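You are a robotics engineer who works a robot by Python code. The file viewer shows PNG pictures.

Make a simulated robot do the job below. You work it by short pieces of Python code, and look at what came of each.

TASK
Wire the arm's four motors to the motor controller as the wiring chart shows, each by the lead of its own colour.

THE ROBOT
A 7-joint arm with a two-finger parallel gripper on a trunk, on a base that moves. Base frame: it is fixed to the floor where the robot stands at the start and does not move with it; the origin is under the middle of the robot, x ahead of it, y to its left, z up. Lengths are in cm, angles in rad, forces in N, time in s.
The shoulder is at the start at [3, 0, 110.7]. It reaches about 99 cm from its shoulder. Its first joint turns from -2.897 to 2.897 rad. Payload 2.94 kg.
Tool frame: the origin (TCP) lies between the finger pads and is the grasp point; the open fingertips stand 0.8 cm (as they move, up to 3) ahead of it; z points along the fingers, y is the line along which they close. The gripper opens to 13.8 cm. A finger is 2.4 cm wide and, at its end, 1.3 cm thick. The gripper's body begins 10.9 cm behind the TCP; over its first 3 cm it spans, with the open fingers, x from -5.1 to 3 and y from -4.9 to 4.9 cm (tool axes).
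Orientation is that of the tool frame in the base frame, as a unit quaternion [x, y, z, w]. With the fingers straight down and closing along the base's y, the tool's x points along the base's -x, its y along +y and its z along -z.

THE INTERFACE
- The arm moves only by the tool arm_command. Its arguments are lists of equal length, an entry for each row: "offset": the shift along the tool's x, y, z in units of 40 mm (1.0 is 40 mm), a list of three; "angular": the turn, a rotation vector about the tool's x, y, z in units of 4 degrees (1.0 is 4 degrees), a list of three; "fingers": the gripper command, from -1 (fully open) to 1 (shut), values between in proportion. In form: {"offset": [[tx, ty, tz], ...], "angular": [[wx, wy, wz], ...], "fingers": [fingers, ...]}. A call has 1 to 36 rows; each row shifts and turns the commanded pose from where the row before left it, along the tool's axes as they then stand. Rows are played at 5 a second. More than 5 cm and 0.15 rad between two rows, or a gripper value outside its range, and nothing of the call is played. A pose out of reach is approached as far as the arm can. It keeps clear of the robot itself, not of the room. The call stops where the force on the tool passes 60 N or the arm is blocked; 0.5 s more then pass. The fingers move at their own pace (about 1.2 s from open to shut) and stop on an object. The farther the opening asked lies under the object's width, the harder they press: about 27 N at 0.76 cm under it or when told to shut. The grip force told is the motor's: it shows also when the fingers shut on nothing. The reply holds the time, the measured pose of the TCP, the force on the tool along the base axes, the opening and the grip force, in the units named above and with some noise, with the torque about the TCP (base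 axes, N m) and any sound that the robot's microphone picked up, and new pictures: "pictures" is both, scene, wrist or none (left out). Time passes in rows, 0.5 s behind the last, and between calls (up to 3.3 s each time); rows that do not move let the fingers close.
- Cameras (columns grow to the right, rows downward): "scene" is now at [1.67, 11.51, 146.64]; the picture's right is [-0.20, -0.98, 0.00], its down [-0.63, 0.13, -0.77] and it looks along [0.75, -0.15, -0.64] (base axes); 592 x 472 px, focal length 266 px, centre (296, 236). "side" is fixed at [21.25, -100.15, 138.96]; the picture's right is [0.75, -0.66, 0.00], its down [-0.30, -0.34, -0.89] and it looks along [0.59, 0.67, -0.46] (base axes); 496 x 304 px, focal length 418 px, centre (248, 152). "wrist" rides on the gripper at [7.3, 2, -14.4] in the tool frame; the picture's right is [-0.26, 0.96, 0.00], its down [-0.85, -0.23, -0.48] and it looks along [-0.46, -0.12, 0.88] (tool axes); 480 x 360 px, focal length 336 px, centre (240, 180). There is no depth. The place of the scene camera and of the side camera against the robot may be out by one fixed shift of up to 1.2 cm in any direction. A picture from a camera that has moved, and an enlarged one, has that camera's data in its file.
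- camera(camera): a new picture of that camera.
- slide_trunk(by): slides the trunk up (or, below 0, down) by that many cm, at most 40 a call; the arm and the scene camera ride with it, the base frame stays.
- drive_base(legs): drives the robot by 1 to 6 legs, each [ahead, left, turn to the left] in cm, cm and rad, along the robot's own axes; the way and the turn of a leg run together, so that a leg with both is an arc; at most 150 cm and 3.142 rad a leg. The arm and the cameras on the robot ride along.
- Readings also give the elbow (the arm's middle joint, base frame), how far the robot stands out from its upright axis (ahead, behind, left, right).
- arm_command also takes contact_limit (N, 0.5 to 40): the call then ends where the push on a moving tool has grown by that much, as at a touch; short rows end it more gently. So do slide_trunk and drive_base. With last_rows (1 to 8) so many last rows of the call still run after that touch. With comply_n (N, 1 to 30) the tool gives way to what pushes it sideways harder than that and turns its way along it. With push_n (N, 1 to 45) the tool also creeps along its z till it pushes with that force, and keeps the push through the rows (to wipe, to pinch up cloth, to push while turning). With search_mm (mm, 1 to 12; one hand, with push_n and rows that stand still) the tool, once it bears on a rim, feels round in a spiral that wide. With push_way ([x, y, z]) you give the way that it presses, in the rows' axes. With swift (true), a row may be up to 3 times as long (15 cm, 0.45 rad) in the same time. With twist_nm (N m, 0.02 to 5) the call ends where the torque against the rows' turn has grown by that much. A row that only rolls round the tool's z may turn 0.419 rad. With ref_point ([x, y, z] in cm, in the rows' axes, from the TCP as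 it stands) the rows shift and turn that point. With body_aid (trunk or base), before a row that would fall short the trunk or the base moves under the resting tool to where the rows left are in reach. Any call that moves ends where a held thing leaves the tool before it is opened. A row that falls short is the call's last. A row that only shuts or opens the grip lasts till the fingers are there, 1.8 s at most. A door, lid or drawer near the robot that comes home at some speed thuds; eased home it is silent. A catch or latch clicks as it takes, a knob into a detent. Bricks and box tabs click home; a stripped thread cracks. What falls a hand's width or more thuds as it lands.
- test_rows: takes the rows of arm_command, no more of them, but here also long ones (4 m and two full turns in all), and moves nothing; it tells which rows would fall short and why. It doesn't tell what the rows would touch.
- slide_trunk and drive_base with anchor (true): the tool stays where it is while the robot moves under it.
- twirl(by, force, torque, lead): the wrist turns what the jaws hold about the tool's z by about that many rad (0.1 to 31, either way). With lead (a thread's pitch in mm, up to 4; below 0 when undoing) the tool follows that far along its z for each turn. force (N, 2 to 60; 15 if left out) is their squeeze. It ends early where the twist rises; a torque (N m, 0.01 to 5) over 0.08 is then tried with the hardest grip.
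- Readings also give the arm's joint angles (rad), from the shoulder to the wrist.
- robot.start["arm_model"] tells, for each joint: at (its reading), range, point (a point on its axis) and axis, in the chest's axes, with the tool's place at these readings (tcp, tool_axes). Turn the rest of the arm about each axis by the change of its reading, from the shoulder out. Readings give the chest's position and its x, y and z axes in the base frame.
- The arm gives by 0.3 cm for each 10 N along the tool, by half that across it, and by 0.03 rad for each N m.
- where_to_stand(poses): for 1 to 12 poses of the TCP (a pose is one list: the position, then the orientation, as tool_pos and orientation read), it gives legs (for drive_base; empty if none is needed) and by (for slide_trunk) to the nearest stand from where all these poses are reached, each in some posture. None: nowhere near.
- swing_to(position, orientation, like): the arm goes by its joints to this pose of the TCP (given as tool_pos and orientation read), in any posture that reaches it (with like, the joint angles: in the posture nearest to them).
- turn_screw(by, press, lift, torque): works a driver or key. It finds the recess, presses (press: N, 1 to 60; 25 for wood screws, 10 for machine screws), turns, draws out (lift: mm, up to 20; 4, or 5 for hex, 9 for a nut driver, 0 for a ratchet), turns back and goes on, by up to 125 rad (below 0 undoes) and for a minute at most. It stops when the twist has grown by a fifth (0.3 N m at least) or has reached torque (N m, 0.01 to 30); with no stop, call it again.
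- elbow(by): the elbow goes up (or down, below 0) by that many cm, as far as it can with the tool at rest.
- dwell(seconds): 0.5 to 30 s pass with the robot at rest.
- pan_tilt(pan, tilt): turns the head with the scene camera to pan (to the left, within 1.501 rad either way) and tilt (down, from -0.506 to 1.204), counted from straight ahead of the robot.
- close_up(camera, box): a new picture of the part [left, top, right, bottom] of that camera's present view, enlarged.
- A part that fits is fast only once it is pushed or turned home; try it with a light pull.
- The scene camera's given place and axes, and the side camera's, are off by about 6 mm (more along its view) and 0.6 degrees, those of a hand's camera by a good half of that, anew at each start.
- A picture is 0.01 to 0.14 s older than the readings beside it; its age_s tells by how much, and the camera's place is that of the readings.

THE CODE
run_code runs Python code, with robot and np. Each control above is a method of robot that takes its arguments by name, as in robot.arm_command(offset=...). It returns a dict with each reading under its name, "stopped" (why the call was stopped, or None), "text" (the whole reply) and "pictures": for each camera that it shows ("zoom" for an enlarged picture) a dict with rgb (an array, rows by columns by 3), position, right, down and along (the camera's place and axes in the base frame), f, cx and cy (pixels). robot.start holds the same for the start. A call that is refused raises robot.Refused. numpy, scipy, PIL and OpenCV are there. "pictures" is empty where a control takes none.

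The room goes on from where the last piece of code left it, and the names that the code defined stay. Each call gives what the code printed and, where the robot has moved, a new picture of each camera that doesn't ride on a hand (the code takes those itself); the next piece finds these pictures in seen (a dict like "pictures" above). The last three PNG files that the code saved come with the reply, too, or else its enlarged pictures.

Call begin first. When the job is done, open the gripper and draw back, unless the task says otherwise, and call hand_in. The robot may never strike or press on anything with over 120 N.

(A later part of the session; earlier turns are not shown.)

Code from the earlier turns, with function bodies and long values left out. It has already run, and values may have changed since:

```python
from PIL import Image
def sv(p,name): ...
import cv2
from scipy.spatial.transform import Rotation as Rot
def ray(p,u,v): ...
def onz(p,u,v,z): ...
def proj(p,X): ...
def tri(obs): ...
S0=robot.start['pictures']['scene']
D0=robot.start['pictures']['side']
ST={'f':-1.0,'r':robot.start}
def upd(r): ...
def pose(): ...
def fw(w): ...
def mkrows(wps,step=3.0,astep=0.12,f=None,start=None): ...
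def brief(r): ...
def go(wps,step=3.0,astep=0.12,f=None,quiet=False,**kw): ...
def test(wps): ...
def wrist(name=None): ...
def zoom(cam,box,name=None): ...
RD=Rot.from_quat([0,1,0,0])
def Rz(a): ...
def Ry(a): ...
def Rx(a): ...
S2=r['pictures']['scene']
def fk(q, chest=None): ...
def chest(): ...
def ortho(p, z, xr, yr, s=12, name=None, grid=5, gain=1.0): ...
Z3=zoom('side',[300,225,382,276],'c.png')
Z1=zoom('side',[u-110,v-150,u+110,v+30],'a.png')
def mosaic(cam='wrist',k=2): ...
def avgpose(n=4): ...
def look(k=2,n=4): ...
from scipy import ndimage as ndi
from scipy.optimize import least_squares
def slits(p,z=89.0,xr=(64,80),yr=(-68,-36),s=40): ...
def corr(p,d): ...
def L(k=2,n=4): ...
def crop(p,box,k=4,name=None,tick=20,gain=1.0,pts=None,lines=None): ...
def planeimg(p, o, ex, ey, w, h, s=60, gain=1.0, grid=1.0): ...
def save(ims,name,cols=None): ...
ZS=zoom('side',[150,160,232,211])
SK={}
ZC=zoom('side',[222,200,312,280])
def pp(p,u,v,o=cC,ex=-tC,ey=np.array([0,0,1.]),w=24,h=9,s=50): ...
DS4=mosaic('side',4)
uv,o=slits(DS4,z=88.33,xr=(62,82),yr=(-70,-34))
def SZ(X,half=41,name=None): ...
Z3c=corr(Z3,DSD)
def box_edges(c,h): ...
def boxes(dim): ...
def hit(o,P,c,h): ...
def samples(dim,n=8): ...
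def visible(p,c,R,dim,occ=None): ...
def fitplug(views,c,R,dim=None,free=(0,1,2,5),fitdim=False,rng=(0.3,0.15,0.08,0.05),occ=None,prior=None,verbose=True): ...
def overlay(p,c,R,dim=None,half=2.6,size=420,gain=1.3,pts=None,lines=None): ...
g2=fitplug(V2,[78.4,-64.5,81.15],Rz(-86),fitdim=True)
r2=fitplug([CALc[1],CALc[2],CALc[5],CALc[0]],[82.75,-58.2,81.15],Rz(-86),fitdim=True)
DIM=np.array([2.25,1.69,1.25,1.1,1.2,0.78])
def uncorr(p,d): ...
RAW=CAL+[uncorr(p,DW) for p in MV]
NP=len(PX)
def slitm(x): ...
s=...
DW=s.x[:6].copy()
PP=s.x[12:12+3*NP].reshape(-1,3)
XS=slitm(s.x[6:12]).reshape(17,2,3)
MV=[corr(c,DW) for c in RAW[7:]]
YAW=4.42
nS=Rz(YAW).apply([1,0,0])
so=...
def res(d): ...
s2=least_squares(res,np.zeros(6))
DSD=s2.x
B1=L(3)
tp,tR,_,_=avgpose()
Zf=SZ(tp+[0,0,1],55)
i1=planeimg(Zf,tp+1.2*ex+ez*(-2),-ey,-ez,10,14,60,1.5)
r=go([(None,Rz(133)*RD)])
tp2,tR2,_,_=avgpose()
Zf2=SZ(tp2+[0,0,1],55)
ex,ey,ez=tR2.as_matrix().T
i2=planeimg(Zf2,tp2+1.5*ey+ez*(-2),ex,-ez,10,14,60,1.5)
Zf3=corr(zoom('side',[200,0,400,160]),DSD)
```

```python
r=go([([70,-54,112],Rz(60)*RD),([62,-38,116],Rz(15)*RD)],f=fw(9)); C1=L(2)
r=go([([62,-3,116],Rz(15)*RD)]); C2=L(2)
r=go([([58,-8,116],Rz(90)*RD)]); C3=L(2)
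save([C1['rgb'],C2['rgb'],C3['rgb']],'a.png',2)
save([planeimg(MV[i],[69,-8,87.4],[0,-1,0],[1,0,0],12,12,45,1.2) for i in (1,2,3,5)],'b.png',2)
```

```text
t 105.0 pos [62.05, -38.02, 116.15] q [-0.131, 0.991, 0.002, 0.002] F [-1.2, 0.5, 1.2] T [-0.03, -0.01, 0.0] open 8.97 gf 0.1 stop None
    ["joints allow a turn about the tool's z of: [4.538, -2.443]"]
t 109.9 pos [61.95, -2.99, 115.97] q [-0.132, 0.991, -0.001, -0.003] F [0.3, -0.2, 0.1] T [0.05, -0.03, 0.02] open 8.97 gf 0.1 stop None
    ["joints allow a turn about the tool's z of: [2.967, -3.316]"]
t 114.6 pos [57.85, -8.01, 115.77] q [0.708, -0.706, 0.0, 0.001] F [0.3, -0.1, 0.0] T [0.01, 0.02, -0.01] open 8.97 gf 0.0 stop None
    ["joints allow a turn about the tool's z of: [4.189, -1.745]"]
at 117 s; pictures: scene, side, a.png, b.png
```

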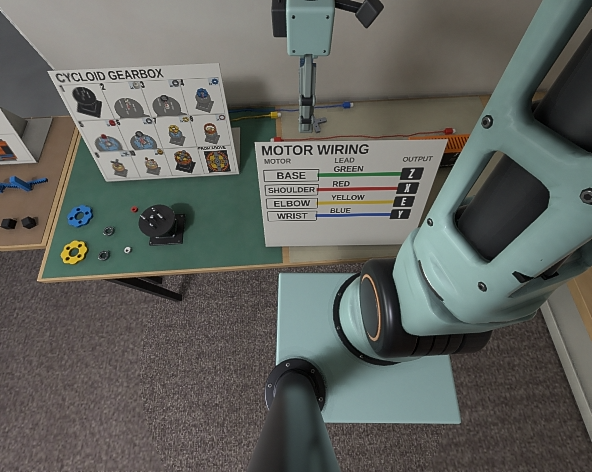

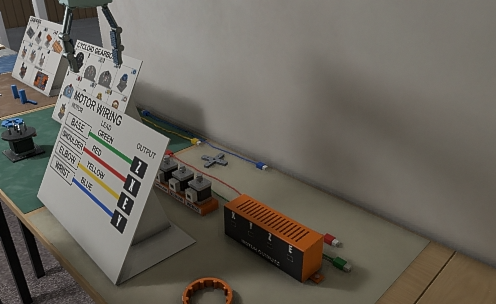

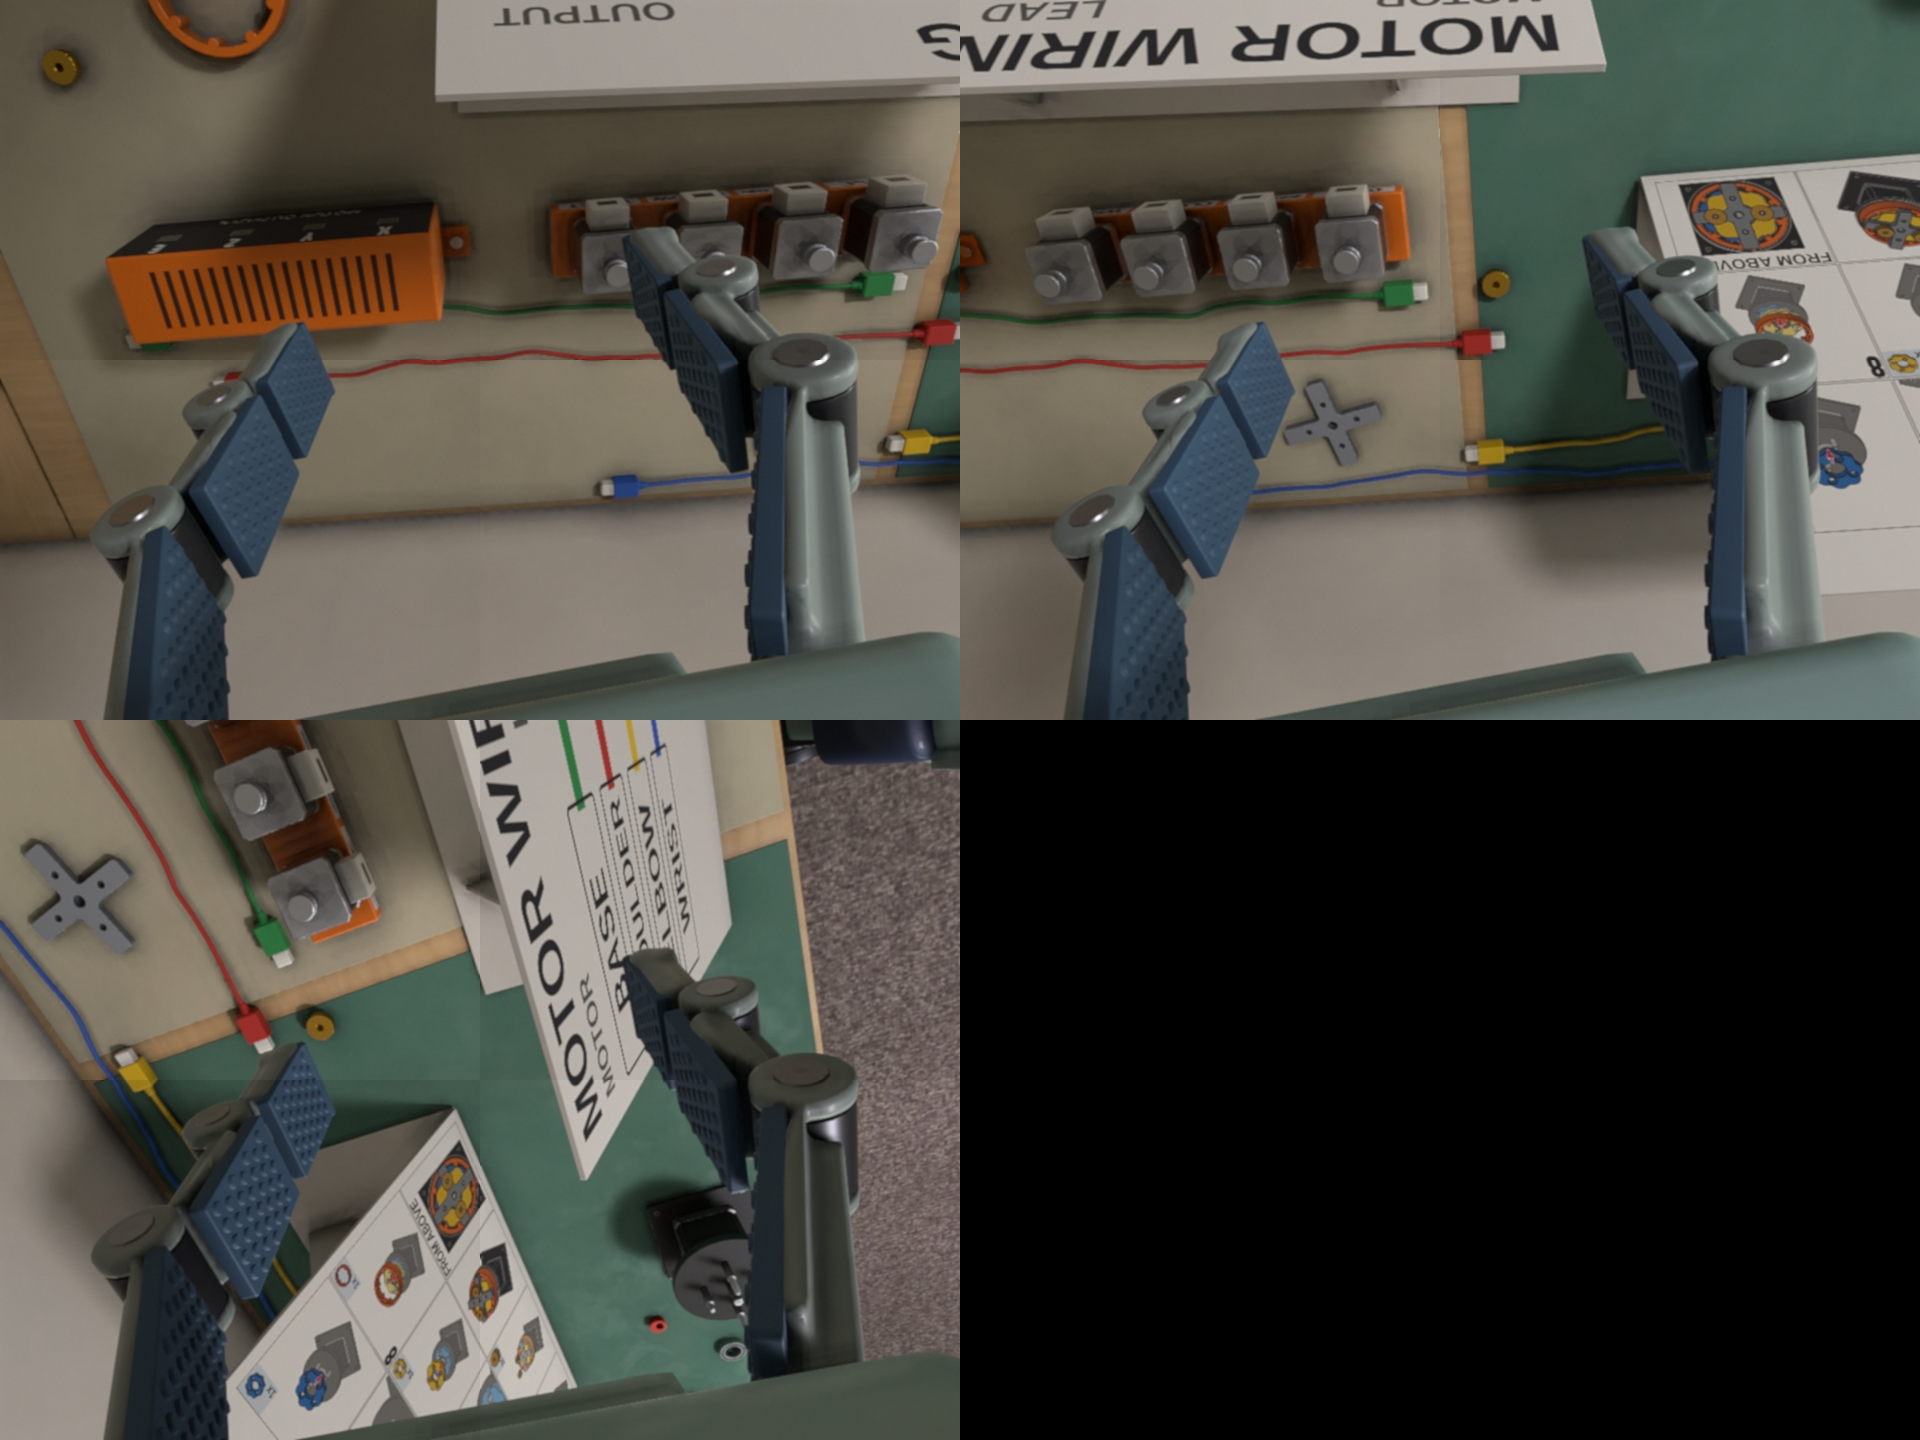

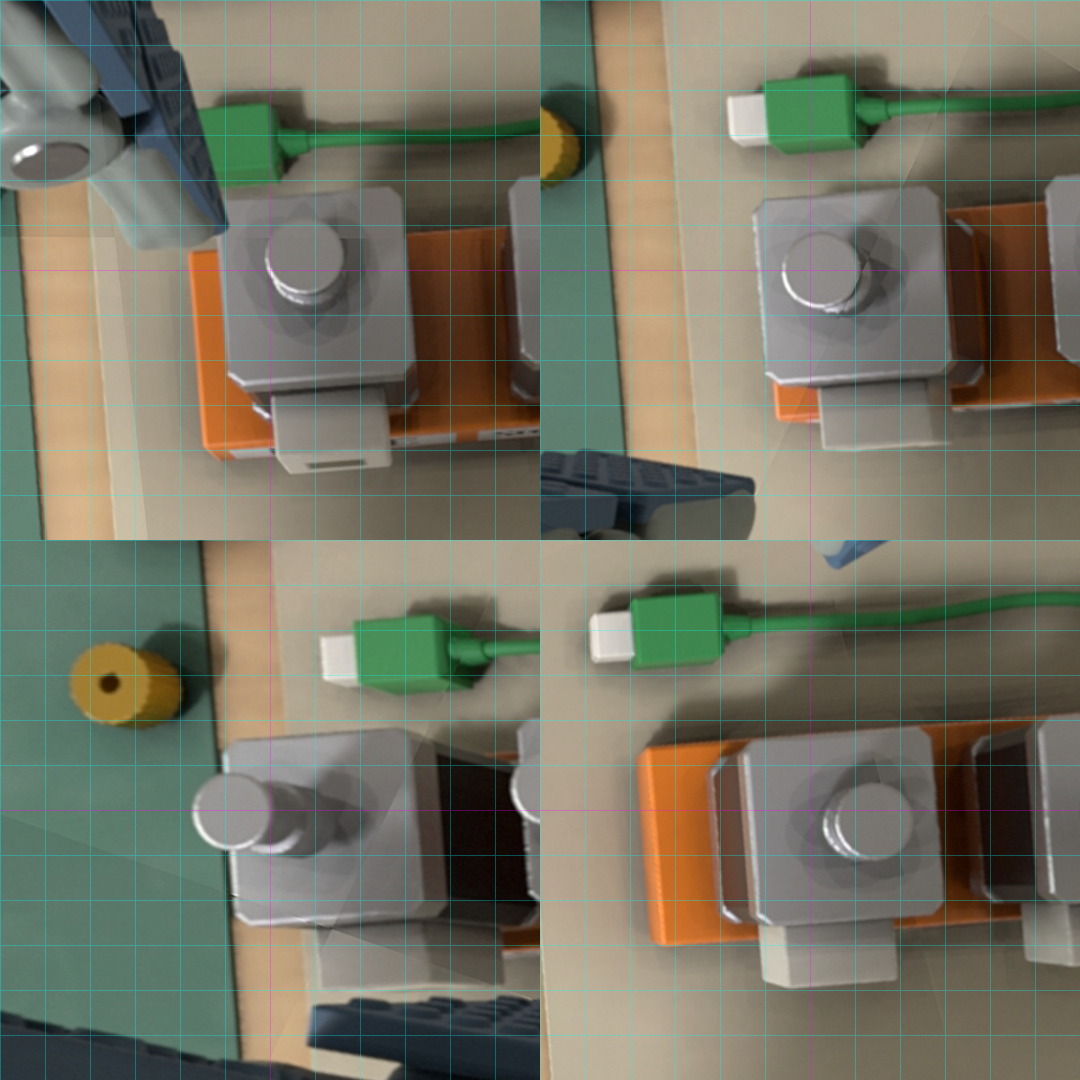

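```python
D0c=corr(D0,DSD)
TL,e=tri([(C2,645,70),(C3,583,459)]);print('TL',TL,e)
TR,e=tri([(C1,436,100.5),(corr(Z1 if False else DS4,DSD),170.5*4,140.5*4)]);print('TR',TR,e, onz(C1,436,100.5,TL[2]))
print('plate',onz(C1,460,113,80.3),onz(C2,559,101,80.3),onz(C3,485,274,80.3),'BL',onz(C3,731,205,80.3))
print('strut',onz(MV[2],445*2.25,(598-480)*2.25,80.3),onz(MV[4],194*2.25,(1125-960)*2.25,80.3))
print('gear chart front',onz(C3,455,389,80.3),onz(B1,1090,366,80.3),'plate',onz(B1,675,437,80.3),onz(B1,780,886,80.3))
print('gear top',tri([(B1,862,990),(D0c,142,63)]))
print('table back',onz(C1,120,532,80.05),onz(C1,700,507,80.05),onz(B1,275,10,80.05),onz(B1,680,975,80.05))
SS=seen['scene']
print('wall end',)
for p,uv_ in((B1,(675,1000)),(S0,(46,156)),(S2,(247,15))):
    o,d=ray(p,*uv_);print(o,d)
print('front edge',onz(C3,776,0,80.05),onz(C3,822,330,80.05))
REF={'cross':onz(MV[1],(954-640)*2.25,307*2.25,80.8),'nutL':onz(C2,536,284,81.9),'nutR':onz(C1,59,68,81.9)};print(REF)
```

```text
TL [ 55.942   2.625 106.739] [0.008298779944317604, 0.008298779944323665]
TR [ 57.056 -39.23  106.367] [0.020119899009558094, 0.020119899009565862] [ 57.028 -39.22  106.739]
plate [ 61.187 -38.949  80.3  ] [60.003  2.833 80.3  ] [60.118  2.901 80.3  ] BL [40.688  2.527 80.3  ]
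strut [59.013 -5.707 80.3  ] [ 59.748 -30.879  80.3  ]
gear chart front [65.399 12.432 80.3  ] [65.314 11.986 80.3  ] plate [84.474 13.448 80.3  ] [81.31  55.479 80.3  ]
gear top (array([ 80.341,  13.486, 106.171]), [0.2904574926544924, 0.29045749265448806])
table back [100.477 -73.355  80.05 ] [ 97.878 -16.096  80.05 ] [95.932 -5.868 80.05 ] [90.253 68.812 80.05 ]
wall end
[ 82.741 -14.341 118.357] [ 0.088  0.913 -0.398]
[  1.67  11.51 146.64] [ 0.804  0.517 -0.294]
[ -2.25  15.92 154.5 ] [ 0.743  0.465 -0.481]
front edge [ 36.406 -10.507  80.05 ] [34.26  15.316 80.05 ]
{'cross': array([ 86.875, -12.418,  80.8  ]), 'nutL': array([73.141,  1.538, 81.9  ]), 'nutR': array([ 57.993, -65.667,  81.9  ])}
at 117 s; pictures: none, as the robot has not moved
```

```python
OBS={}
def addbox(n,c,h,R): OBS[n]=(np.array(c,float),np.array(h,float),R)
Rc_=Rz(1.52);top=(TL+np.array([57.03,-39.22,106.74]))/2;bot=np.array([41.25,-18.4,80.2]);dv=top-bot;ln=np.linalg.norm(dv);al=np.degrees(np.arctan2(np.hypot(dv[0],dv[1]),dv[2]))
addbox('chart',(top+bot)/2+[-.1,0,.1],[.25,21,ln/2+.1],Rc_*Ry(al))
for n,P in(('strutL',[59.0,-5.7,80.3]),('strutR',[59.75,-30.9,80.3])):
    P=np.array(P);T_=P+[-5.5,0,22];addbox(n,(P+T_)/2-[1,0,0.25],[1,.3,11.4],Ry(-14))
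addbox('gearchart',[71.3,34,93.2],[.3,21.1,15.2],Rz(4.3)*Ry(30))
addbox('wall',np.array([96.4,-5.9,100])+10*nS,[10,200,100],Rz(YAW))
addbox('table',np.array([95.9,-5.9,78.05])-30*nS,[30,200,2],Rz(YAW))
addbox('ctl',[71.49,-51.65,84.15],[3.3,10.95,4.1],Rz(YAW))
for k in('WRIST','ELBOW','SHOULDER','BASE'):
    S=SK[k];addbox('m'+k,S+3.62*nS+[0,0,-1.2],[2.12,2.12,3.6],Rz(YAW));addbox('p'+k,S+3.62*nS+[0,0,3.5],[.8,.8,1.2],Rz(YAW));addbox('h'+k,S+.75*nS,[.75,1.25,1.2],Rz(YAW))
addbox('mbase',(SK['WRIST']+SK['BASE'])/2+3.4*nS+[0,0,-3.8],[2.5,13.2,1.0],Rz(YAW))
def sd(P,o):
    c,h,R=o;q=abs(R.inv().apply(P-c))-h;return np.linalg.norm(np.maximum(q,0),axis=1)+np.minimum(q.max(1),0)
def bpts(lo,hi,n=4): return np.array(np.meshgrid(*[np.linspace(a,b,n) for a,b in zip(lo,hi)])).reshape(3,-1).T
def handpts(w):
    H={}
    P=[];
    for s_ in(-1,1):
        a=w/2
        P+=[np.c_[bpts([-1.25,s_*a,-7],[1.25,s_*(a+.6),2.75],5),np.zeros(125)],np.c_[bpts([-1.25,s_*a,-1],[1.25,s_*(a+1.3),2.3],4),np.zeros(64)]]
        for z in(-1,-5,-3): P.append(np.array([[x,s_*(a+1.4),z,.8] for x in(-.75,0,.75)]));P.append(np.array([[x,s_*(a+1.4+.8*np.cos(t)),z+.8*np.sin(t),0] for x in(-1.4,1.4) for t in np.arange(8)*np.pi/4]))
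        P.append(np.c_[bpts([-1.25,s_*2,-11],[1.25,s_*max(3.8,a+2.2),-6],4),np.zeros(64)])
    H['fing']=np.vstack(P)
    H['body']=np.c_[bpts([-3.1,-4.9,-18],[3.1,4.9,-10.9],7),np.zeros(343)]
    H['box']=np.c_[bpts([-5.1,-2.2,-17],[-3,2.2,-12],5),np.zeros(125)]
    H['cam']=np.array([[7.9,2.1,-15.7,1.9],[5,1.4,-16.5,1.2],[7,2,-18,.5]])
    H['wrist']=np.array([[0,0,z,3.5] for z in(-19,-21,-23)]+[[0,0,-27.2,5.6]])
    return H
def clear(p,R,w=2.7,q=None,skip=(),top=3):
    out=[];H={k:(R.apply(v[:,:3])+p,v[:,3]) for k,v in handpts(w).items()}
    if q is not None:
        pts=fk(q,chest())[0];t=np.linspace(0,1,12)[:,None]
        H['upper']=(pts[1]+t*(pts[3]-pts[1]),np.full(12,7.5));H['fore']=(pts[3]+t*(pts[5]-pts[3]),np.linspace(7,5,12))
    for k,(P,r_) in H.items():
        for n,o in OBS.items():
            if n not in skip: out.append((round(float((sd(P,o)-r_).min()),2),k,n))
    out.sort();return out[:top]
def pathclear(wps,w=2.7,skip=(),start=None):
    p,R=start or pose()
    for p1,R1 in wps:
        p1=p if p1 is None else np.array(p1,float);R1=R if R1 is None else R1;rv=(R.inv()*R1).as_rotvec();n=int(max(np.linalg.norm(p1-p)/1.5,np.linalg.norm(rv)/.12))+1;best={}
        for t in np.linspace(0,1,n+1)[1:]:
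            for d,k,o in clear(p+t*(p1-p),R*Rot.from_rotvec(rv*t),w,skip=skip): best[(k,o)]=min(best.get((k,o),99),d)
        print(' ->',p1,sorted([(d,)+k for k,d in best.items()])[:3]);p,R=p1,R1
def now(w=None,**k): print('clear',clear(*pose(),ST['r']['opening'] if w is None else w,ST['r']['joint angles'],top=5,**k),'q',ST['r']['joint angles'])
NOSE=Rx(180)   # tool axes in plug axes: camera on the nose side
CABLE=Ry(180)  # camera on the cable side
def grasp(c,R,side,lean=0,roll=0,back=0.6,tipz=-0.42):
    # lean>0: the hand's top toward the nose
    Rt=R*Rx(roll)*Ry(lean)*side
    tip=c+R.apply([-back,0,tipz]);return tip-Rt.apply([0,0,2.75]),Rt
gL=(PP[0],Rz(94.3))
pg,Rg=grasp(*gL,NOSE,lean=5,roll=4,tipz=-0.25);pg=pg+0.12*nS;print(pg,Rg.as_matrix());print(clear(pg,Rg,2.5,top=5))
for k in('BASE','WRIST'):
    c=SK[k]-(1.125+1.1+.5)*nS
    pi,Ri=grasp(c,Rz(YAW),NOSE,lean=5,tipz=-0.25);print(k,pi);pathclear([(pi,Ri),(pi+1.6*nS,Ri)],1.7,start=(pi+[0,0,12],Ri))
now()
```

```text
[74.638 -6.35  83.184] [[-0.081  0.995 -0.063]
 [ 0.993  0.075 -0.092]
 [-0.087 -0.07  -0.994]]
[(0.16, 'fing', 'table'), (0.67, 'fing', 'mBASE'), (1.18, 'fing', 'mbase'), (2.09, 'fing', 'pBASE'), (4.92, 'fing', 'hBASE')]
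BASE [61.971 -9.465 87.335]
 -> [61.971 -9.465 87.335] [(1.46, 'box', 'chart'), (1.94, 'fing', 'hBASE'), (2.91, 'fing', 'strutL')]
 -> [63.566 -9.342 87.335] [(0.34, 'fing', 'hBASE'), (1.58, 'fing', 'mBASE'), (2.29, 'fing', 'mSHOULDER')]
WRIST [ 63.489 -29.181  87.335]
 -> [ 63.489 -29.181  87.335] [(1.94, 'fing', 'hWRIST'), (2.44, 'box', 'chart'), (3.09, 'fing', 'mWRIST')]
 -> [ 65.085 -29.057  87.335] [(0.34, 'fing', 'hWRIST'), (1.58, 'fing', 'mWRIST'), (2.28, 'fing', 'mELBOW')]
clear [(6.52, 'fing', 'chart'), (10.71, 'fing', 'strutL'), (19.63, 'body', 'chart'), (20.73, 'box', 'chart'), (22.55, 'cam', 'chart')] q [-0.059, 0.133, 0.264, 1.977, -0.04, 1.038, -1.229]
at 117 s; pictures: none, as the robot has not moved
```

```python
r=go([([60,-20,116],RD)],f=fw(5),quiet=True)
r=upd(robot.drive_base(legs=[[0,26,0]])); print(r['text'])
pi,Ri=grasp(SK['BASE']-2.725*nS,Rz(YAW),NOSE,lean=5,tipz=-0.25)
test([([72,-6,114],Rg),(pg+[0,0,8],Rg),(pg,Rg),(pg+[0,0,14],Rg),([70,-9,98],Rz(-45)*Rg),([65,-9,97],Ri),(pi,Ri),(pi+2*nS,Ri)])
```

```text
t: 122.8
tool_pos: [60.11, 5.84, 116.1]
orientation: [0.001, 1.0, 0.001, 0.004]
force: [0.5, 0.3, 0.7]
torque: [0.03, 0.03, -0.03]
opening: 4.93
grasp_force: 0.2
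joint angles: [0.024, 0.126, 0.021, 1.97, 0.0, 1.037, -0.003]
elbow: [27.89, 5.96, 157.93]
trunk travel left (down, up): [-44.7, 0.7]
robot x, y, heading: [16.91, 6.1, 0.003]
stands out: [48.1, 28.3, 28.3, 28.3]
chest position: [16.97, 6.07, 122.51]
chest axes: [[1.0, -0.0015, 0.0], [0.0015, 1.0, 0.0004], [0.0, -0.0004, 1.0]]
head pan, tilt: [0.0, 1.199]
every row is in reach
at 123 s; pictures: scene, side
```

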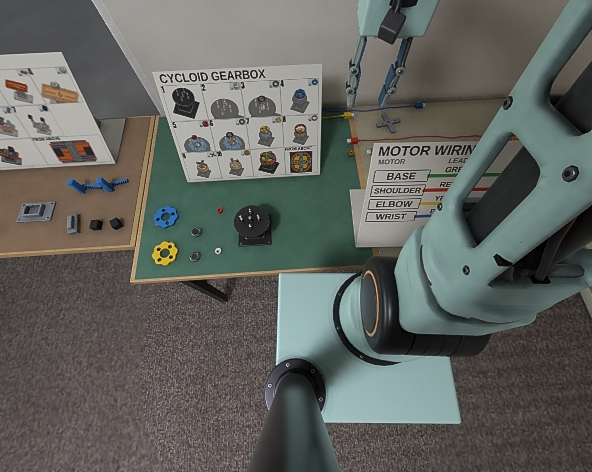

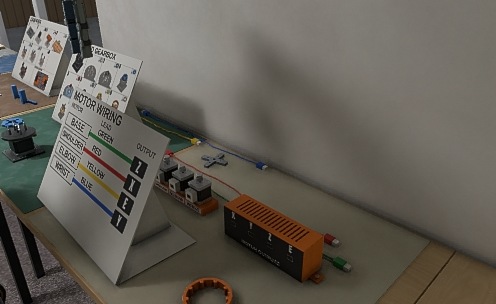

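```python
def fine(p,R,it=3,tol=0.04,n=3,**kw):
    for i in range(it):
        tp,tR,_,_=avgpose(n);e=p-tp;ea=(tR.inv()*R).as_rotvec()
        if np.linalg.norm(e)<tol*1.7 and np.linalg.norm(ea)<0.005: break
        r=go([(p,R)],quiet=True,**kw)
        if r['stopped']: break
    else: tp,tR,_,_=avgpose(n)
    print('fine err',p-tp,np.degrees((tR.inv()*R).as_rotvec()),'F',ST['r']['force']);return tp,tR
def fingocc(p,W):
    R=p['tR'];o=R.inv().apply(np.array(p['position'])-p['tp']);P=R.inv().apply(W-p['tp']);a=p['opening']/2;m=np.zeros(len(P),bool)
    for s_ in(-1,1):
        m|=hit(o,P,np.array([0,s_*(a+.72),-3]),np.array([1.38,.8,5.85]))
        m|=hit(o,P,np.array([0,s_*(a+1.4),-3.5]),np.array([1.55,.95,3.4]))
    return m
def occ(p,W): return fingocc(p,W) if 'tp' in p else np.zeros(len(W),bool)
def LZ(X=None,half=50,n=4):
    tp,tR,c,A=avgpose(n)
    X=tp+tR.apply([0.8,0,2.3]) if X is None else X
    P=dict(position=c,right=A[:,0],down=A[:,1],along=A[:,2],f=335.6,cx=240,cy=180);u,v=proj(corr(P,DW),X);u=np.clip(u,half*4/3,480-half*4/3);v=np.clip(v,half,360-half)
    z=dict(zoom('wrist',[round(u-half*4/3),round(v-half),round(u+half*4/3),round(v+half)]))
    z.update(position=c,right=A[:,0],down=A[:,1],along=A[:,2],tp=tp,tR=tR,opening=ST['r']['opening']);return corr(z,DW)
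wps=[([72,-6,114],Rg),(pg+Rg.apply([0,0,-9]),Rg)];pathclear(wps,5)
r=go(wps,f=fw(4));now()
Wa=LZ(gL[0]);g=fitplug([Wa],*gL,free=(0,1,5),occ=occ);save([overlay(Wa,*g),Wa['rgb']],'a.png')
```

```text
-> [ 72.  -6. 114.] [(7.2, 'fing', 'chart'), (14.03, 'fing', 'strutL'), (16.84, 'fing', 'gearchart')]
 -> [75.202 -5.521 92.128] [(2.26, 'fing', 'pBASE'), (2.79, 'fing', 'mBASE'), (6.49, 'fing', 'hBASE')]
t 127.4 pos [75.0, -5.53, 92.03] q [0.678, 0.733, -0.055, 0.008] F [-0.1, 0.0, -0.3] T [-0.01, 0.01, 0.02] open 3.96 gf 0.0 stop None
    ["joints allow a turn about the tool's z of: [2.269, -5.061]"]
clear [(2.52, 'fing', 'pBASE'), (2.85, 'fing', 'mBASE'), (6.59, 'fing', 'mSHOULDER'), (6.65, 'fing', 'hBASE'), (7.51, 'fing', 'mbase')] q [0.01, 0.932, -0.223, 1.45, 0.106, 0.826, 1.269]
fit [74.387 -6.121 80.701] rpy [ 0.     0.    94.475] n 135 med 0.008677173624547386
at 129 s; pictures: scene, side, a.png
```

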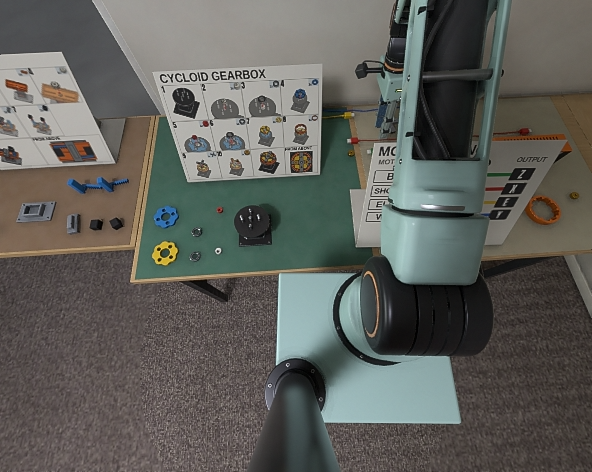

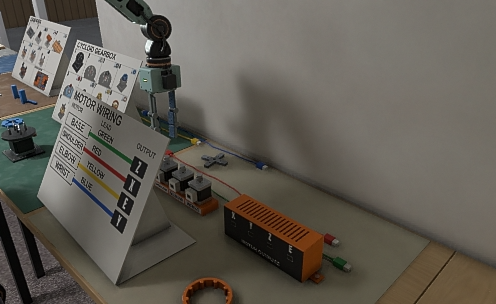

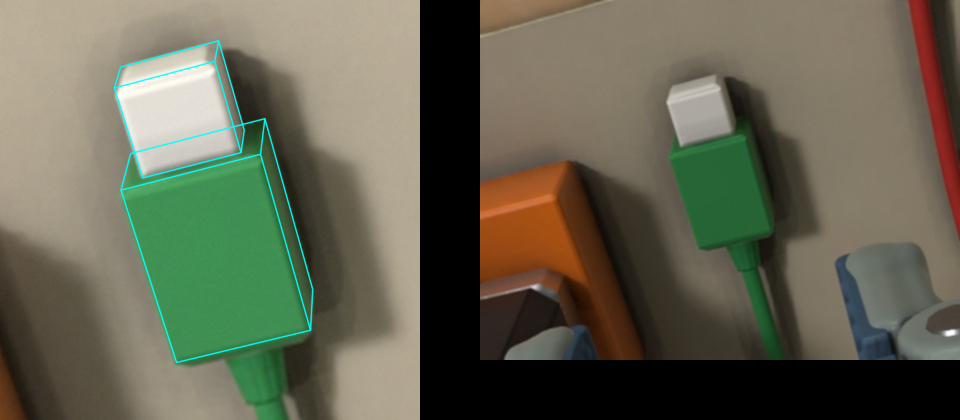

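```python
def grip(w,rows=1):
    ST['f']=1.0 if w is None else fw(w)
    r=upd(robot.arm_command(offset=[[0,0,0]]*rows,angular=[[0,0,0]]*rows,fingers=[ST['f']]*rows));brief(r);return r
gL=(g[0],g[1])
pg,Rg=grasp(*gL,NOSE,lean=5,roll=4,tipz=-0.25);pg=pg+0.08*nS
grip(2.6)
up=-Rg.apply([0,0,1])
fine(pg+8.5*up,Rg)
r=go([(pg+2.0*up,Rg)],step=1,contact_limit=4)
fine(pg+2.0*up,Rg,contact_limit=4)
Wb=LZ(gL[0]);g=fitplug([Wb],*gL,free=(0,1,5),occ=occ);save([overlay(Wb,*g),Wb['rgb']],'a.png')
print('plug in tool',Wb['tR'].inv().apply(g[0]-Wb['tp']))
```

```text
t 129.9 pos [75.02, -5.54, 92.01] q [0.678, 0.733, -0.055, 0.009] F [-0.1, -0.2, 0.3] T [-0.01, -0.01, 0.03] open 2.56 gf 0.0 stop None
    ['mean force: [0.22, 0.0, -0.19]', "joints allow a turn about the tool's z of: [2.269, -5.061]"]
fine err [-0.003 -0.008 -0.006] [ 0.06   0.034 -0.189] F [-0.4, 0.3, 0.8]
t 136.7 pos [75.01, -6.22, 85.15] q [0.675, 0.736, -0.056, 0.009] F [0.6, 0.2, 0.4] T [-0.02, -0.01, 0.01] open 2.56 gf 0.0 stop None
    ["joints allow a turn about the tool's z of: [2.269, -4.887]"]
fine err [-0.05  -0.095 -0.125] [-0.074 -0.285  0.153] F [-0.8, -0.1, -0.3]
fit [74.242 -6.093 80.701] rpy [ 0.     0.    94.646] n 130 med 0.010572538871545332 
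plug in tool [ 0.516 -0.28   4.604]
at 147 s; pictures: scene, side, a.png
```

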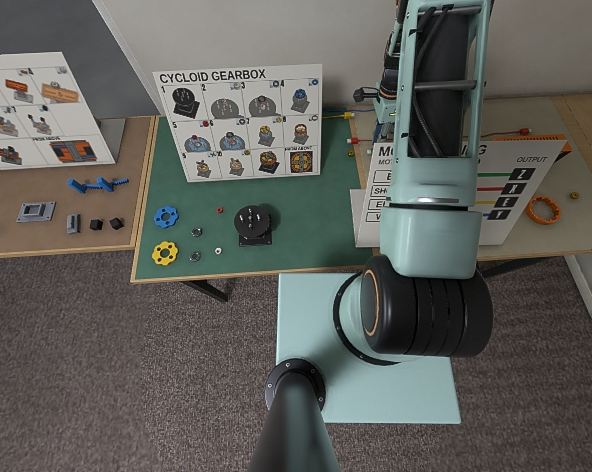

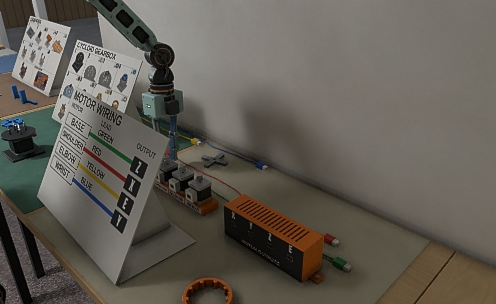

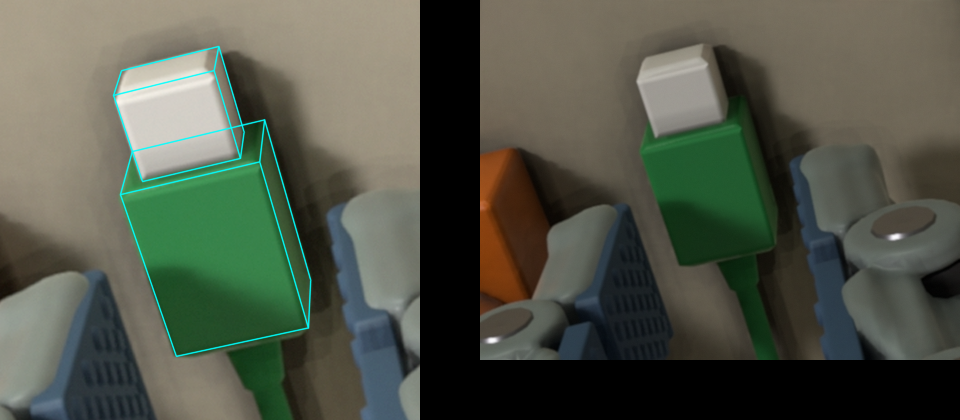

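```python
def fingl(p,tip=2.75):
    a=p['opening']/2;return [p['tR'].apply([[1.2,s_*a,-1],[1.2,s_*a,tip],[-1.2,s_*a,tip],[-1.2,s_*a,-1]])+p['tp'] for s_ in(-1,1)]
crop(Wb,[40,100,440,360],3,'a.png',gain=1.4,lines=fingl(Wb));
print(Wb['opening'])
```

```text
2.56
at 147 s; pictures: a.png
```

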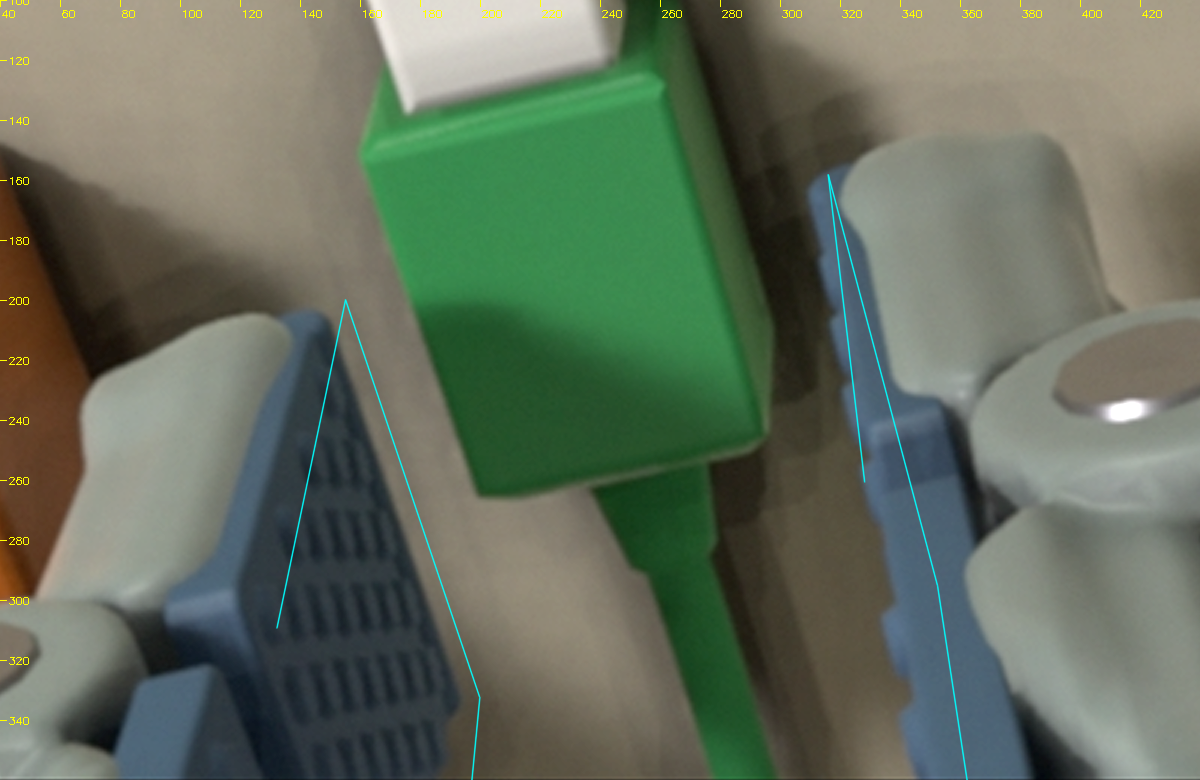

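```python
FY=-0.11
gL=(g[0],g[1]);pg,Rg=grasp(*gL,NOSE,lean=5,roll=4,tipz=-0.28);pg=pg-Rg.apply([0,FY,0])+0.06*nS
print(pg,pose()[0])
r=go([(pg,Rg)],step=0.5,contact_limit=4)
tp,tR,_,_=avgpose();print(pg-tp,ST['r']['force'])
Wb=LZ(gL[0]);g=fitplug([Wb],*gL,free=(0,1,5),occ=occ);save([overlay(Wb,*g),Wb['rgb']],'a.png')
print('plug in tool',Wb['tR'].inv().apply(g[0]-Wb['tp']))
```

```text
[74.631 -6.424 83.146] [74.86 -6.18 85.3 ]
t 148.4 pos [74.53, -6.39, 83.29] q [0.676, 0.735, -0.057, 0.008] F [0.2, 0.3, 1.3] T [0.04, -0.03, 0.0] open 2.56 gf 0.0 stop stopped in row 5: the force on the tool changed by as much as was asked; the commanded pose now lies on the row's line, as far along as the tool got
    ["joints allow a turn about the tool's z of: [2.269, -5.061]", "stopped in row 5: the force on the tool changed by as much as was asked; the commanded pose now lies on the row's line, as far along as the tool got"]
[ 0.111 -0.024 -0.154] [-0.3, 0.7, 0.4]
fit [74.304 -6.107 80.701] rpy [ 0.     0.    94.651] n 122 med 0.012810829073069777 
plug in tool [0.544 0.002 2.568]
at 153 s; pictures: scene, side, a.png
```

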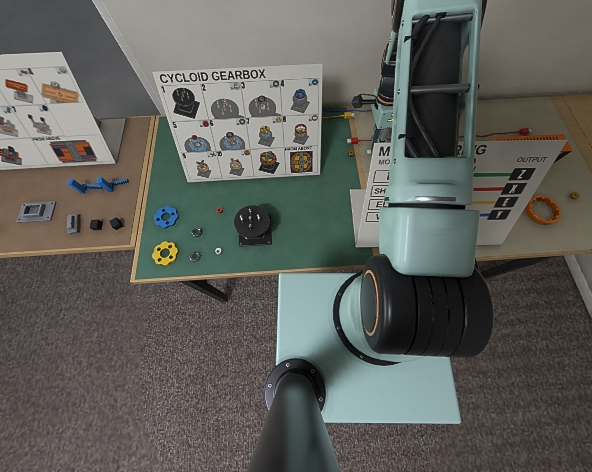

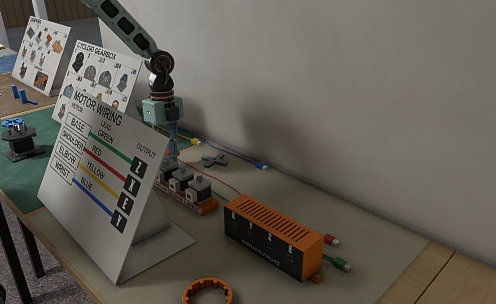

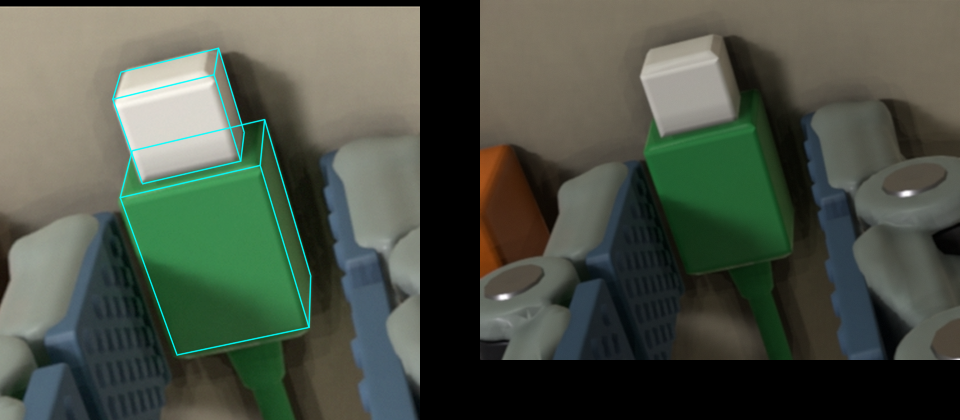

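```python
p,R=pose()
r=go([(p+[0,0,0.08],None)],quiet=True)
r=grip(1.9); r=grip(None,2)
r=go([(p+[0.3,0,3],None)],step=0.6,contact_limit=8)
def inhand(c0=None,R0=None,name='a.png',sidecam=False,rng=(0.25,0.15,0.08,0.05)):
    W=LZ();c0=IH[0] if c0 is None else c0;R0=IH[1] if R0 is None else R0
    c=W['tR'].apply(c0)+W['tp'];R=W['tR']*R0;V=[W]
    if sidecam:
        Z=SZ(c);Z.update(tp=W['tp'],tR=W['tR'],opening=W['opening']);V.append(Z)
    g=fitplug(V,c,R,free=range(6),occ=occ,prior=[.3,.1,.1 if not sidecam else .3,.05,.08,.03],rng=rng)
    ci=W['tR'].inv().apply(g[0]-W['tp']);Ri=W['tR'].inv()*g[1]
    print('in hand',ci,'rpy vs nose',(Ri*NOSE.inv()).as_euler('xyz',degrees=True),'tip',ci+Ri.apply([2.225,0,0]))
    save([overlay(v,*g) for v in V]+[W['rgb']],name);return (ci,Ri),V
IH=(np.array([0.54,FY,2.62]),(Ry(5)*NOSE).inv())
IH1,V=inhand()
```

```text
t 153.6 pos [74.53, -6.46, 83.45] q [0.676, 0.735, -0.057, 0.008] F [-0.7, 0.5, 0.0] T [0.0, 0.0, 0.03] open 1.89 gf 0.3 stop None
    ['mean force: [-0.37, -0.2, 0.24]', "joints allow a turn about the tool's z of: [2.269, -5.061]"]
t 154.8 pos [74.53, -6.46, 83.45] q [0.676, 0.735, -0.057, 0.008] F [0.0, -0.4, -0.3] T [0.02, -0.02, 0.02] open 1.75 gf 26.8 stop None
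    ['mean force: [0.06, -0.08, 0.05]', "joints allow a turn about the tool's z of: [2.269, -5.061]"]
t 156.5 pos [74.81, -6.23, 86.27] q [0.675, 0.736, -0.057, 0.008] F [0.2, 0.6, -0.6] T [0.01, 0.01, -0.01] open 1.75 gf 26.5 stop None
    ["joints allow a turn about the tool's z of: [2.269, -5.061]"]
fit [74.467 -6.23  83.199] rpy [10.668 17.485 98.63 ] n 109 med 0.008954396272318846 
in hand [ 0.471 -0.139  3.13 ] rpy vs nose [  6.04  -12.629  -2.638] tip [ 2.64  -0.239  3.616]
at 158 s; pictures: scene, side, a.png
```

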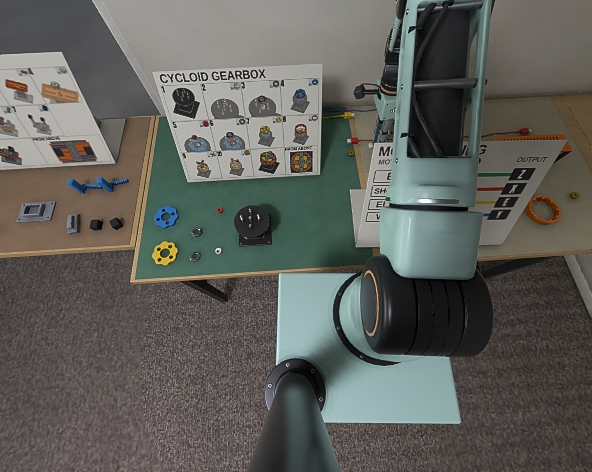

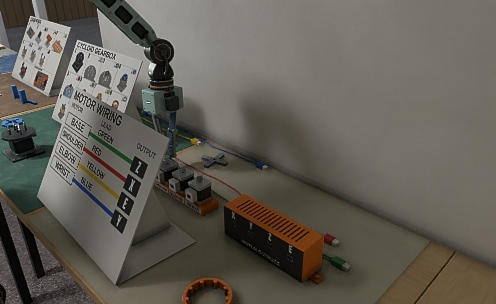

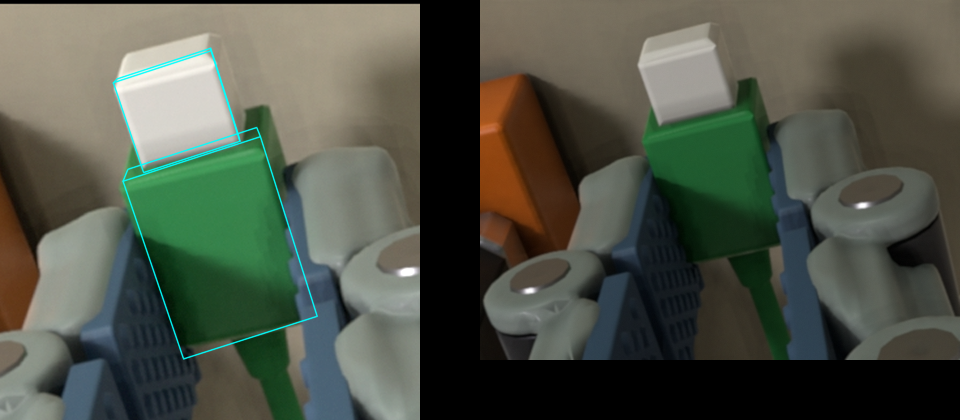

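```python
def coarse(views,c,R,span,N=3000,occ=None,seed=0):
    rg=np.random.default_rng(seed);P,T,*_=samples(DIM);pre=[]
    for p in views:
        v,sil=visible(p,c,R,DIM,occ);im=np.log(np.asarray(p['rgb']).astype(np.float32)+25);sc=p['f']/np.linalg.norm(c-p['position']);sg=max(1.0,0.03*sc)
        gx=ndi.gaussian_filter(im,(sg,sg,0),order=(0,1,0))*sg;gy=ndi.gaussian_filter(im,(sg,sg,0),order=(1,0,0))*sg
        W=R.apply(P[v])+c;t=proj(p,W+0.05*R.apply(T[v]))-proj(p,W);t/=np.linalg.norm(t,axis=1,keepdims=True)
        pre.append((p,P[v],gx,gy,np.stack([-t[:,1],t[:,0]],1),np.where(sil[v],1,.6)))
    def score(D):
        Rm=(R*Rot.from_rotvec(D[:,3:])).as_matrix();cc=c+R.apply(D[:,:3]);S=0
        for p,Pv,gx,gy,n,w in pre:
            W=np.einsum('kij,nj->kni',Rm,Pv)+cc[:,None];uv=(proj(p,W.reshape(-1,3)).reshape(len(D),-1,2)-.5).astype(np.float32)
            a=cv2.remap(gx,uv[...,0],uv[...,1],cv2.INTER_LINEAR);b=cv2.remap(gy,uv[...,0],uv[...,1],cv2.INTER_LINEAR)
            g=np.linalg.norm(a*n[None,:,:1]+b*n[None,:,1:],axis=2);S=S+(np.tanh(g/0.08)*w).sum(1)
        return S
    span=np.array(span,float);D=rg.uniform(-1,1,(N*3,6))*span;sdv=span*0.25
    for it in range(7):
        S=score(D);E=D[np.argsort(-S)[:40]];D=np.vstack([E,np.clip(E[rg.integers(0,40,N)]+rg.normal(size=(N,6))*sdv,-span*1.2,span*1.2)]);sdv=sdv*0.6
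    S=score(D);d=D[S.argmax()];return c+R.apply(d[:3]),R*Rot.from_rotvec(d[3:])
def inhand(ih,name='a.png',sidecam=False,span=(.3,.15,.3,.06,.12,.04),V=None):
    W=LZ() if V is None else V[0]
    c=W['tR'].apply(ih[0])+W['tp'];R=W['tR']*ih[1]
    if V is None:
        V=[W]
        if sidecam:
            Z=SZ(c);Z.update(tp=W['tp'],tR=W['tR'],opening=W['opening']);V.append(Z)
    c,R=coarse(V,c,R,span,occ=occ)
    g=fitplug(V,c,R,free=range(6),occ=occ,prior=[.1,.1,.1,.03,.05,.03],rng=(0.05,0.04))
    ci=W['tR'].inv().apply(g[0]-W['tp']);Ri=W['tR'].inv()*g[1]
    side=NOSE if Ri.apply([1,0,0])[0]>0 else CABLE
    print('in hand',ci,'tool in plug rpy',(Ri.inv()*side.inv()).as_euler('xyz',degrees=True),'tip',ci+Ri.apply([2.225,0,0]))
    save([overlay(v,*g) for v in V]+[v['rgb'] for v in V],name,2);return (ci,Ri),V
IH=(np.array([0.54,FY,2.75]),(Ry(5)*NOSE).inv())
IH1,V=inhand(IH,V=V)
p,R=pose()
r=go([(p+[1,0,9],None),([74,-11,98],Rz(-10)*R)],step=1.5,contact_limit=6)
IH2,V=inhand(IH1,'b.png',sidecam=True)
sv(SZ([72,-20,88],90),'c.png')
```

```text
fit [74.607 -5.943 83.417] rpy [-0.87   4.882 97.086] n 100 med 0.006244037401226667 
in hand [0.725 0.008 2.878] tool in plug rpy [ 5.248  0.247 -2.098] tip [ 2.948 -0.074  2.875]
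t 164.8 pos [74.03, -10.93, 97.87] q [0.736, 0.675, -0.055, 0.005] F [0.1, 1.1, -0.2] T [0.0, 0.02, 0.04] open 1.73 gf 27.2 stop None
    ["joints allow a turn about the tool's z of: [2.269, -5.061]"]
fit [ 73.871 -10.427  95.217] rpy [-1.52   3.561 86.579] n 129 med 0.007496321483113681 
in hand [ 0.712 -0.02   2.589] tool in plug rpy [ 5.601  1.412 -1.318] tip [ 2.936 -0.076  2.539]
at 167 s; pictures: scene, side, a.png, b.png, c.png
```

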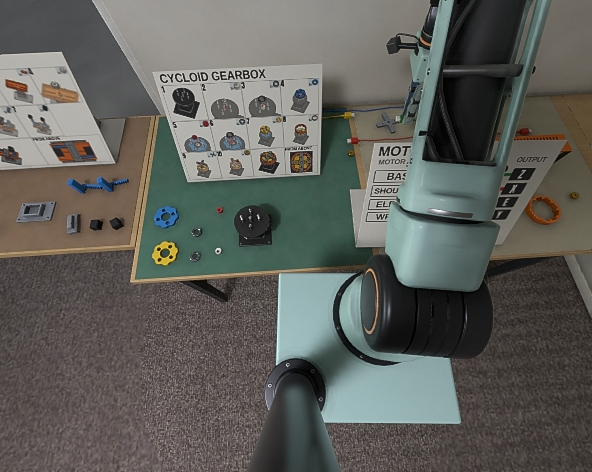

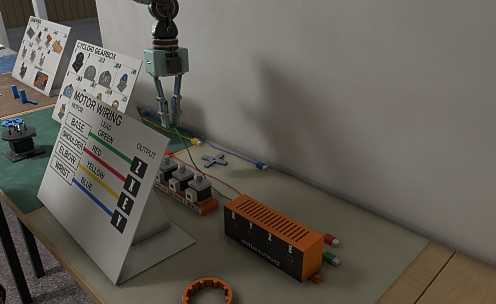

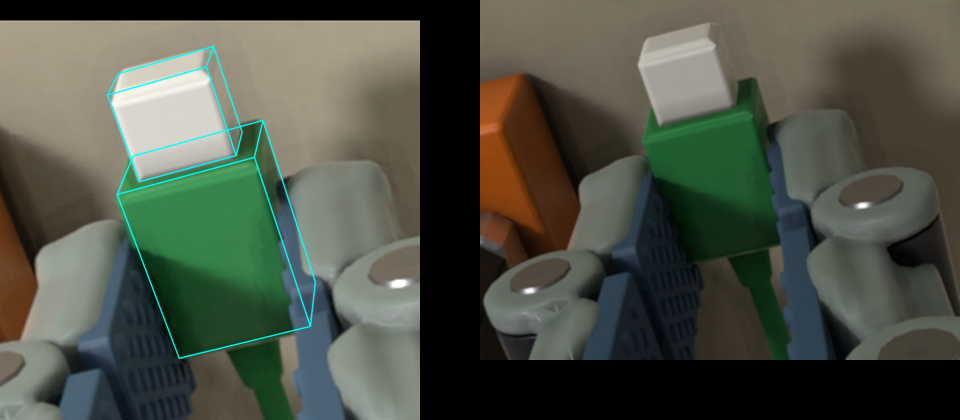

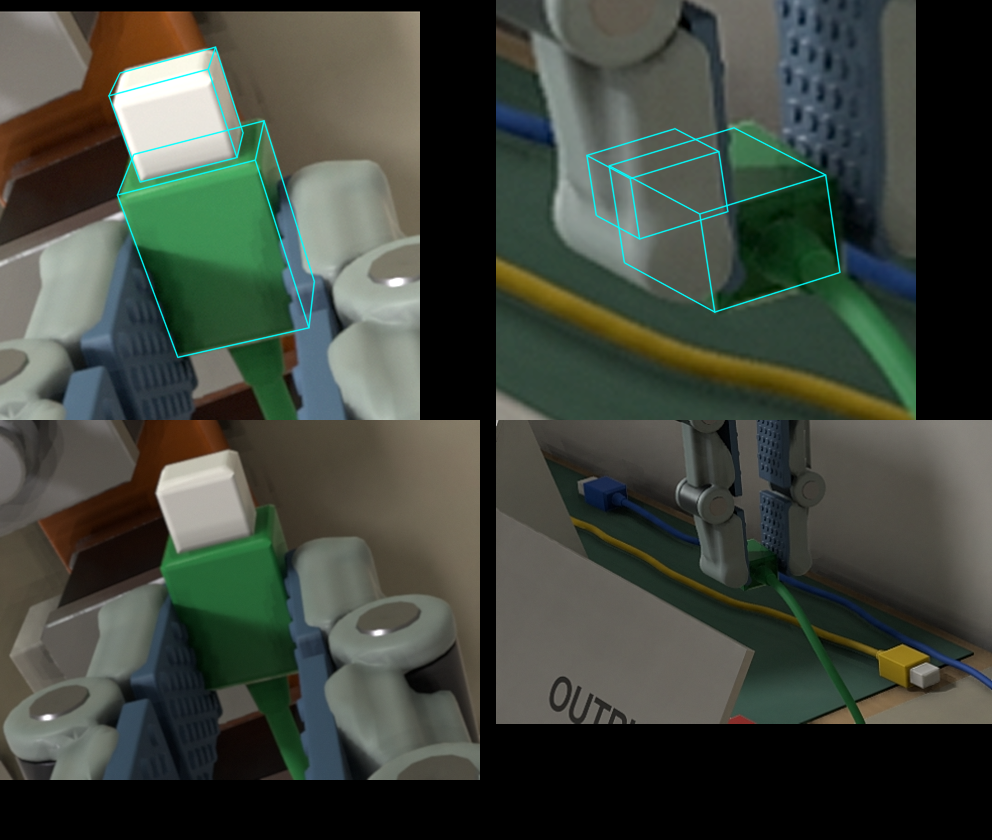

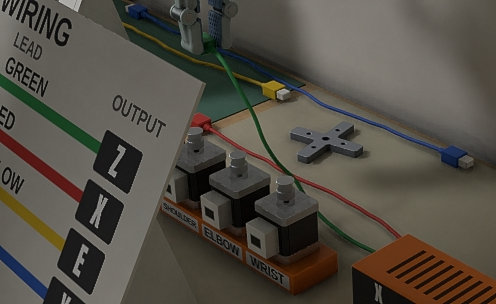

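```python
p,R=pose()
r=go([([75,-22,97],Rz(60)*R)],step=1.5,contact_limit=6)
IH3,V=inhand((np.array([0.72,-0.02,2.7]),IH2[1]),'a.png',sidecam=True)
Z=V[1];ex,ey,ez=Z['tR'].as_matrix().T
i1=planeimg(Z,Z['tp']-0.6*ey+2*ez+ex,-ex,-ez,7,7,110,1.5,grid=0.5)
save([i1,cv2.resize(V[0]['rgb'],None,fx=2,fy=2,interpolation=cv2.INTER_CUBIC)],'b.png')
```

```text
t 171.8 pos [75.01, -22.02, 97.19] q [0.303, 0.951, -0.05, 0.03] F [-0.5, 0.7, 0.5] T [0.0, -0.01, 0.01] open 1.74 gf 26.9 stop None
    ["joints allow a turn about the tool's z of: [3.316, -3.665]"]
fit [ 74.449 -21.789  94.507] rpy [  0.892  -0.957 144.944] n 176 med 0.008708550705574728 
in hand [0.835 0.085 2.621] tool in plug rpy [ 3.532  5.969 -0.188] tip [3.048 0.063 2.391]
at 174 s; pictures: scene, side, a.png, b.png
```

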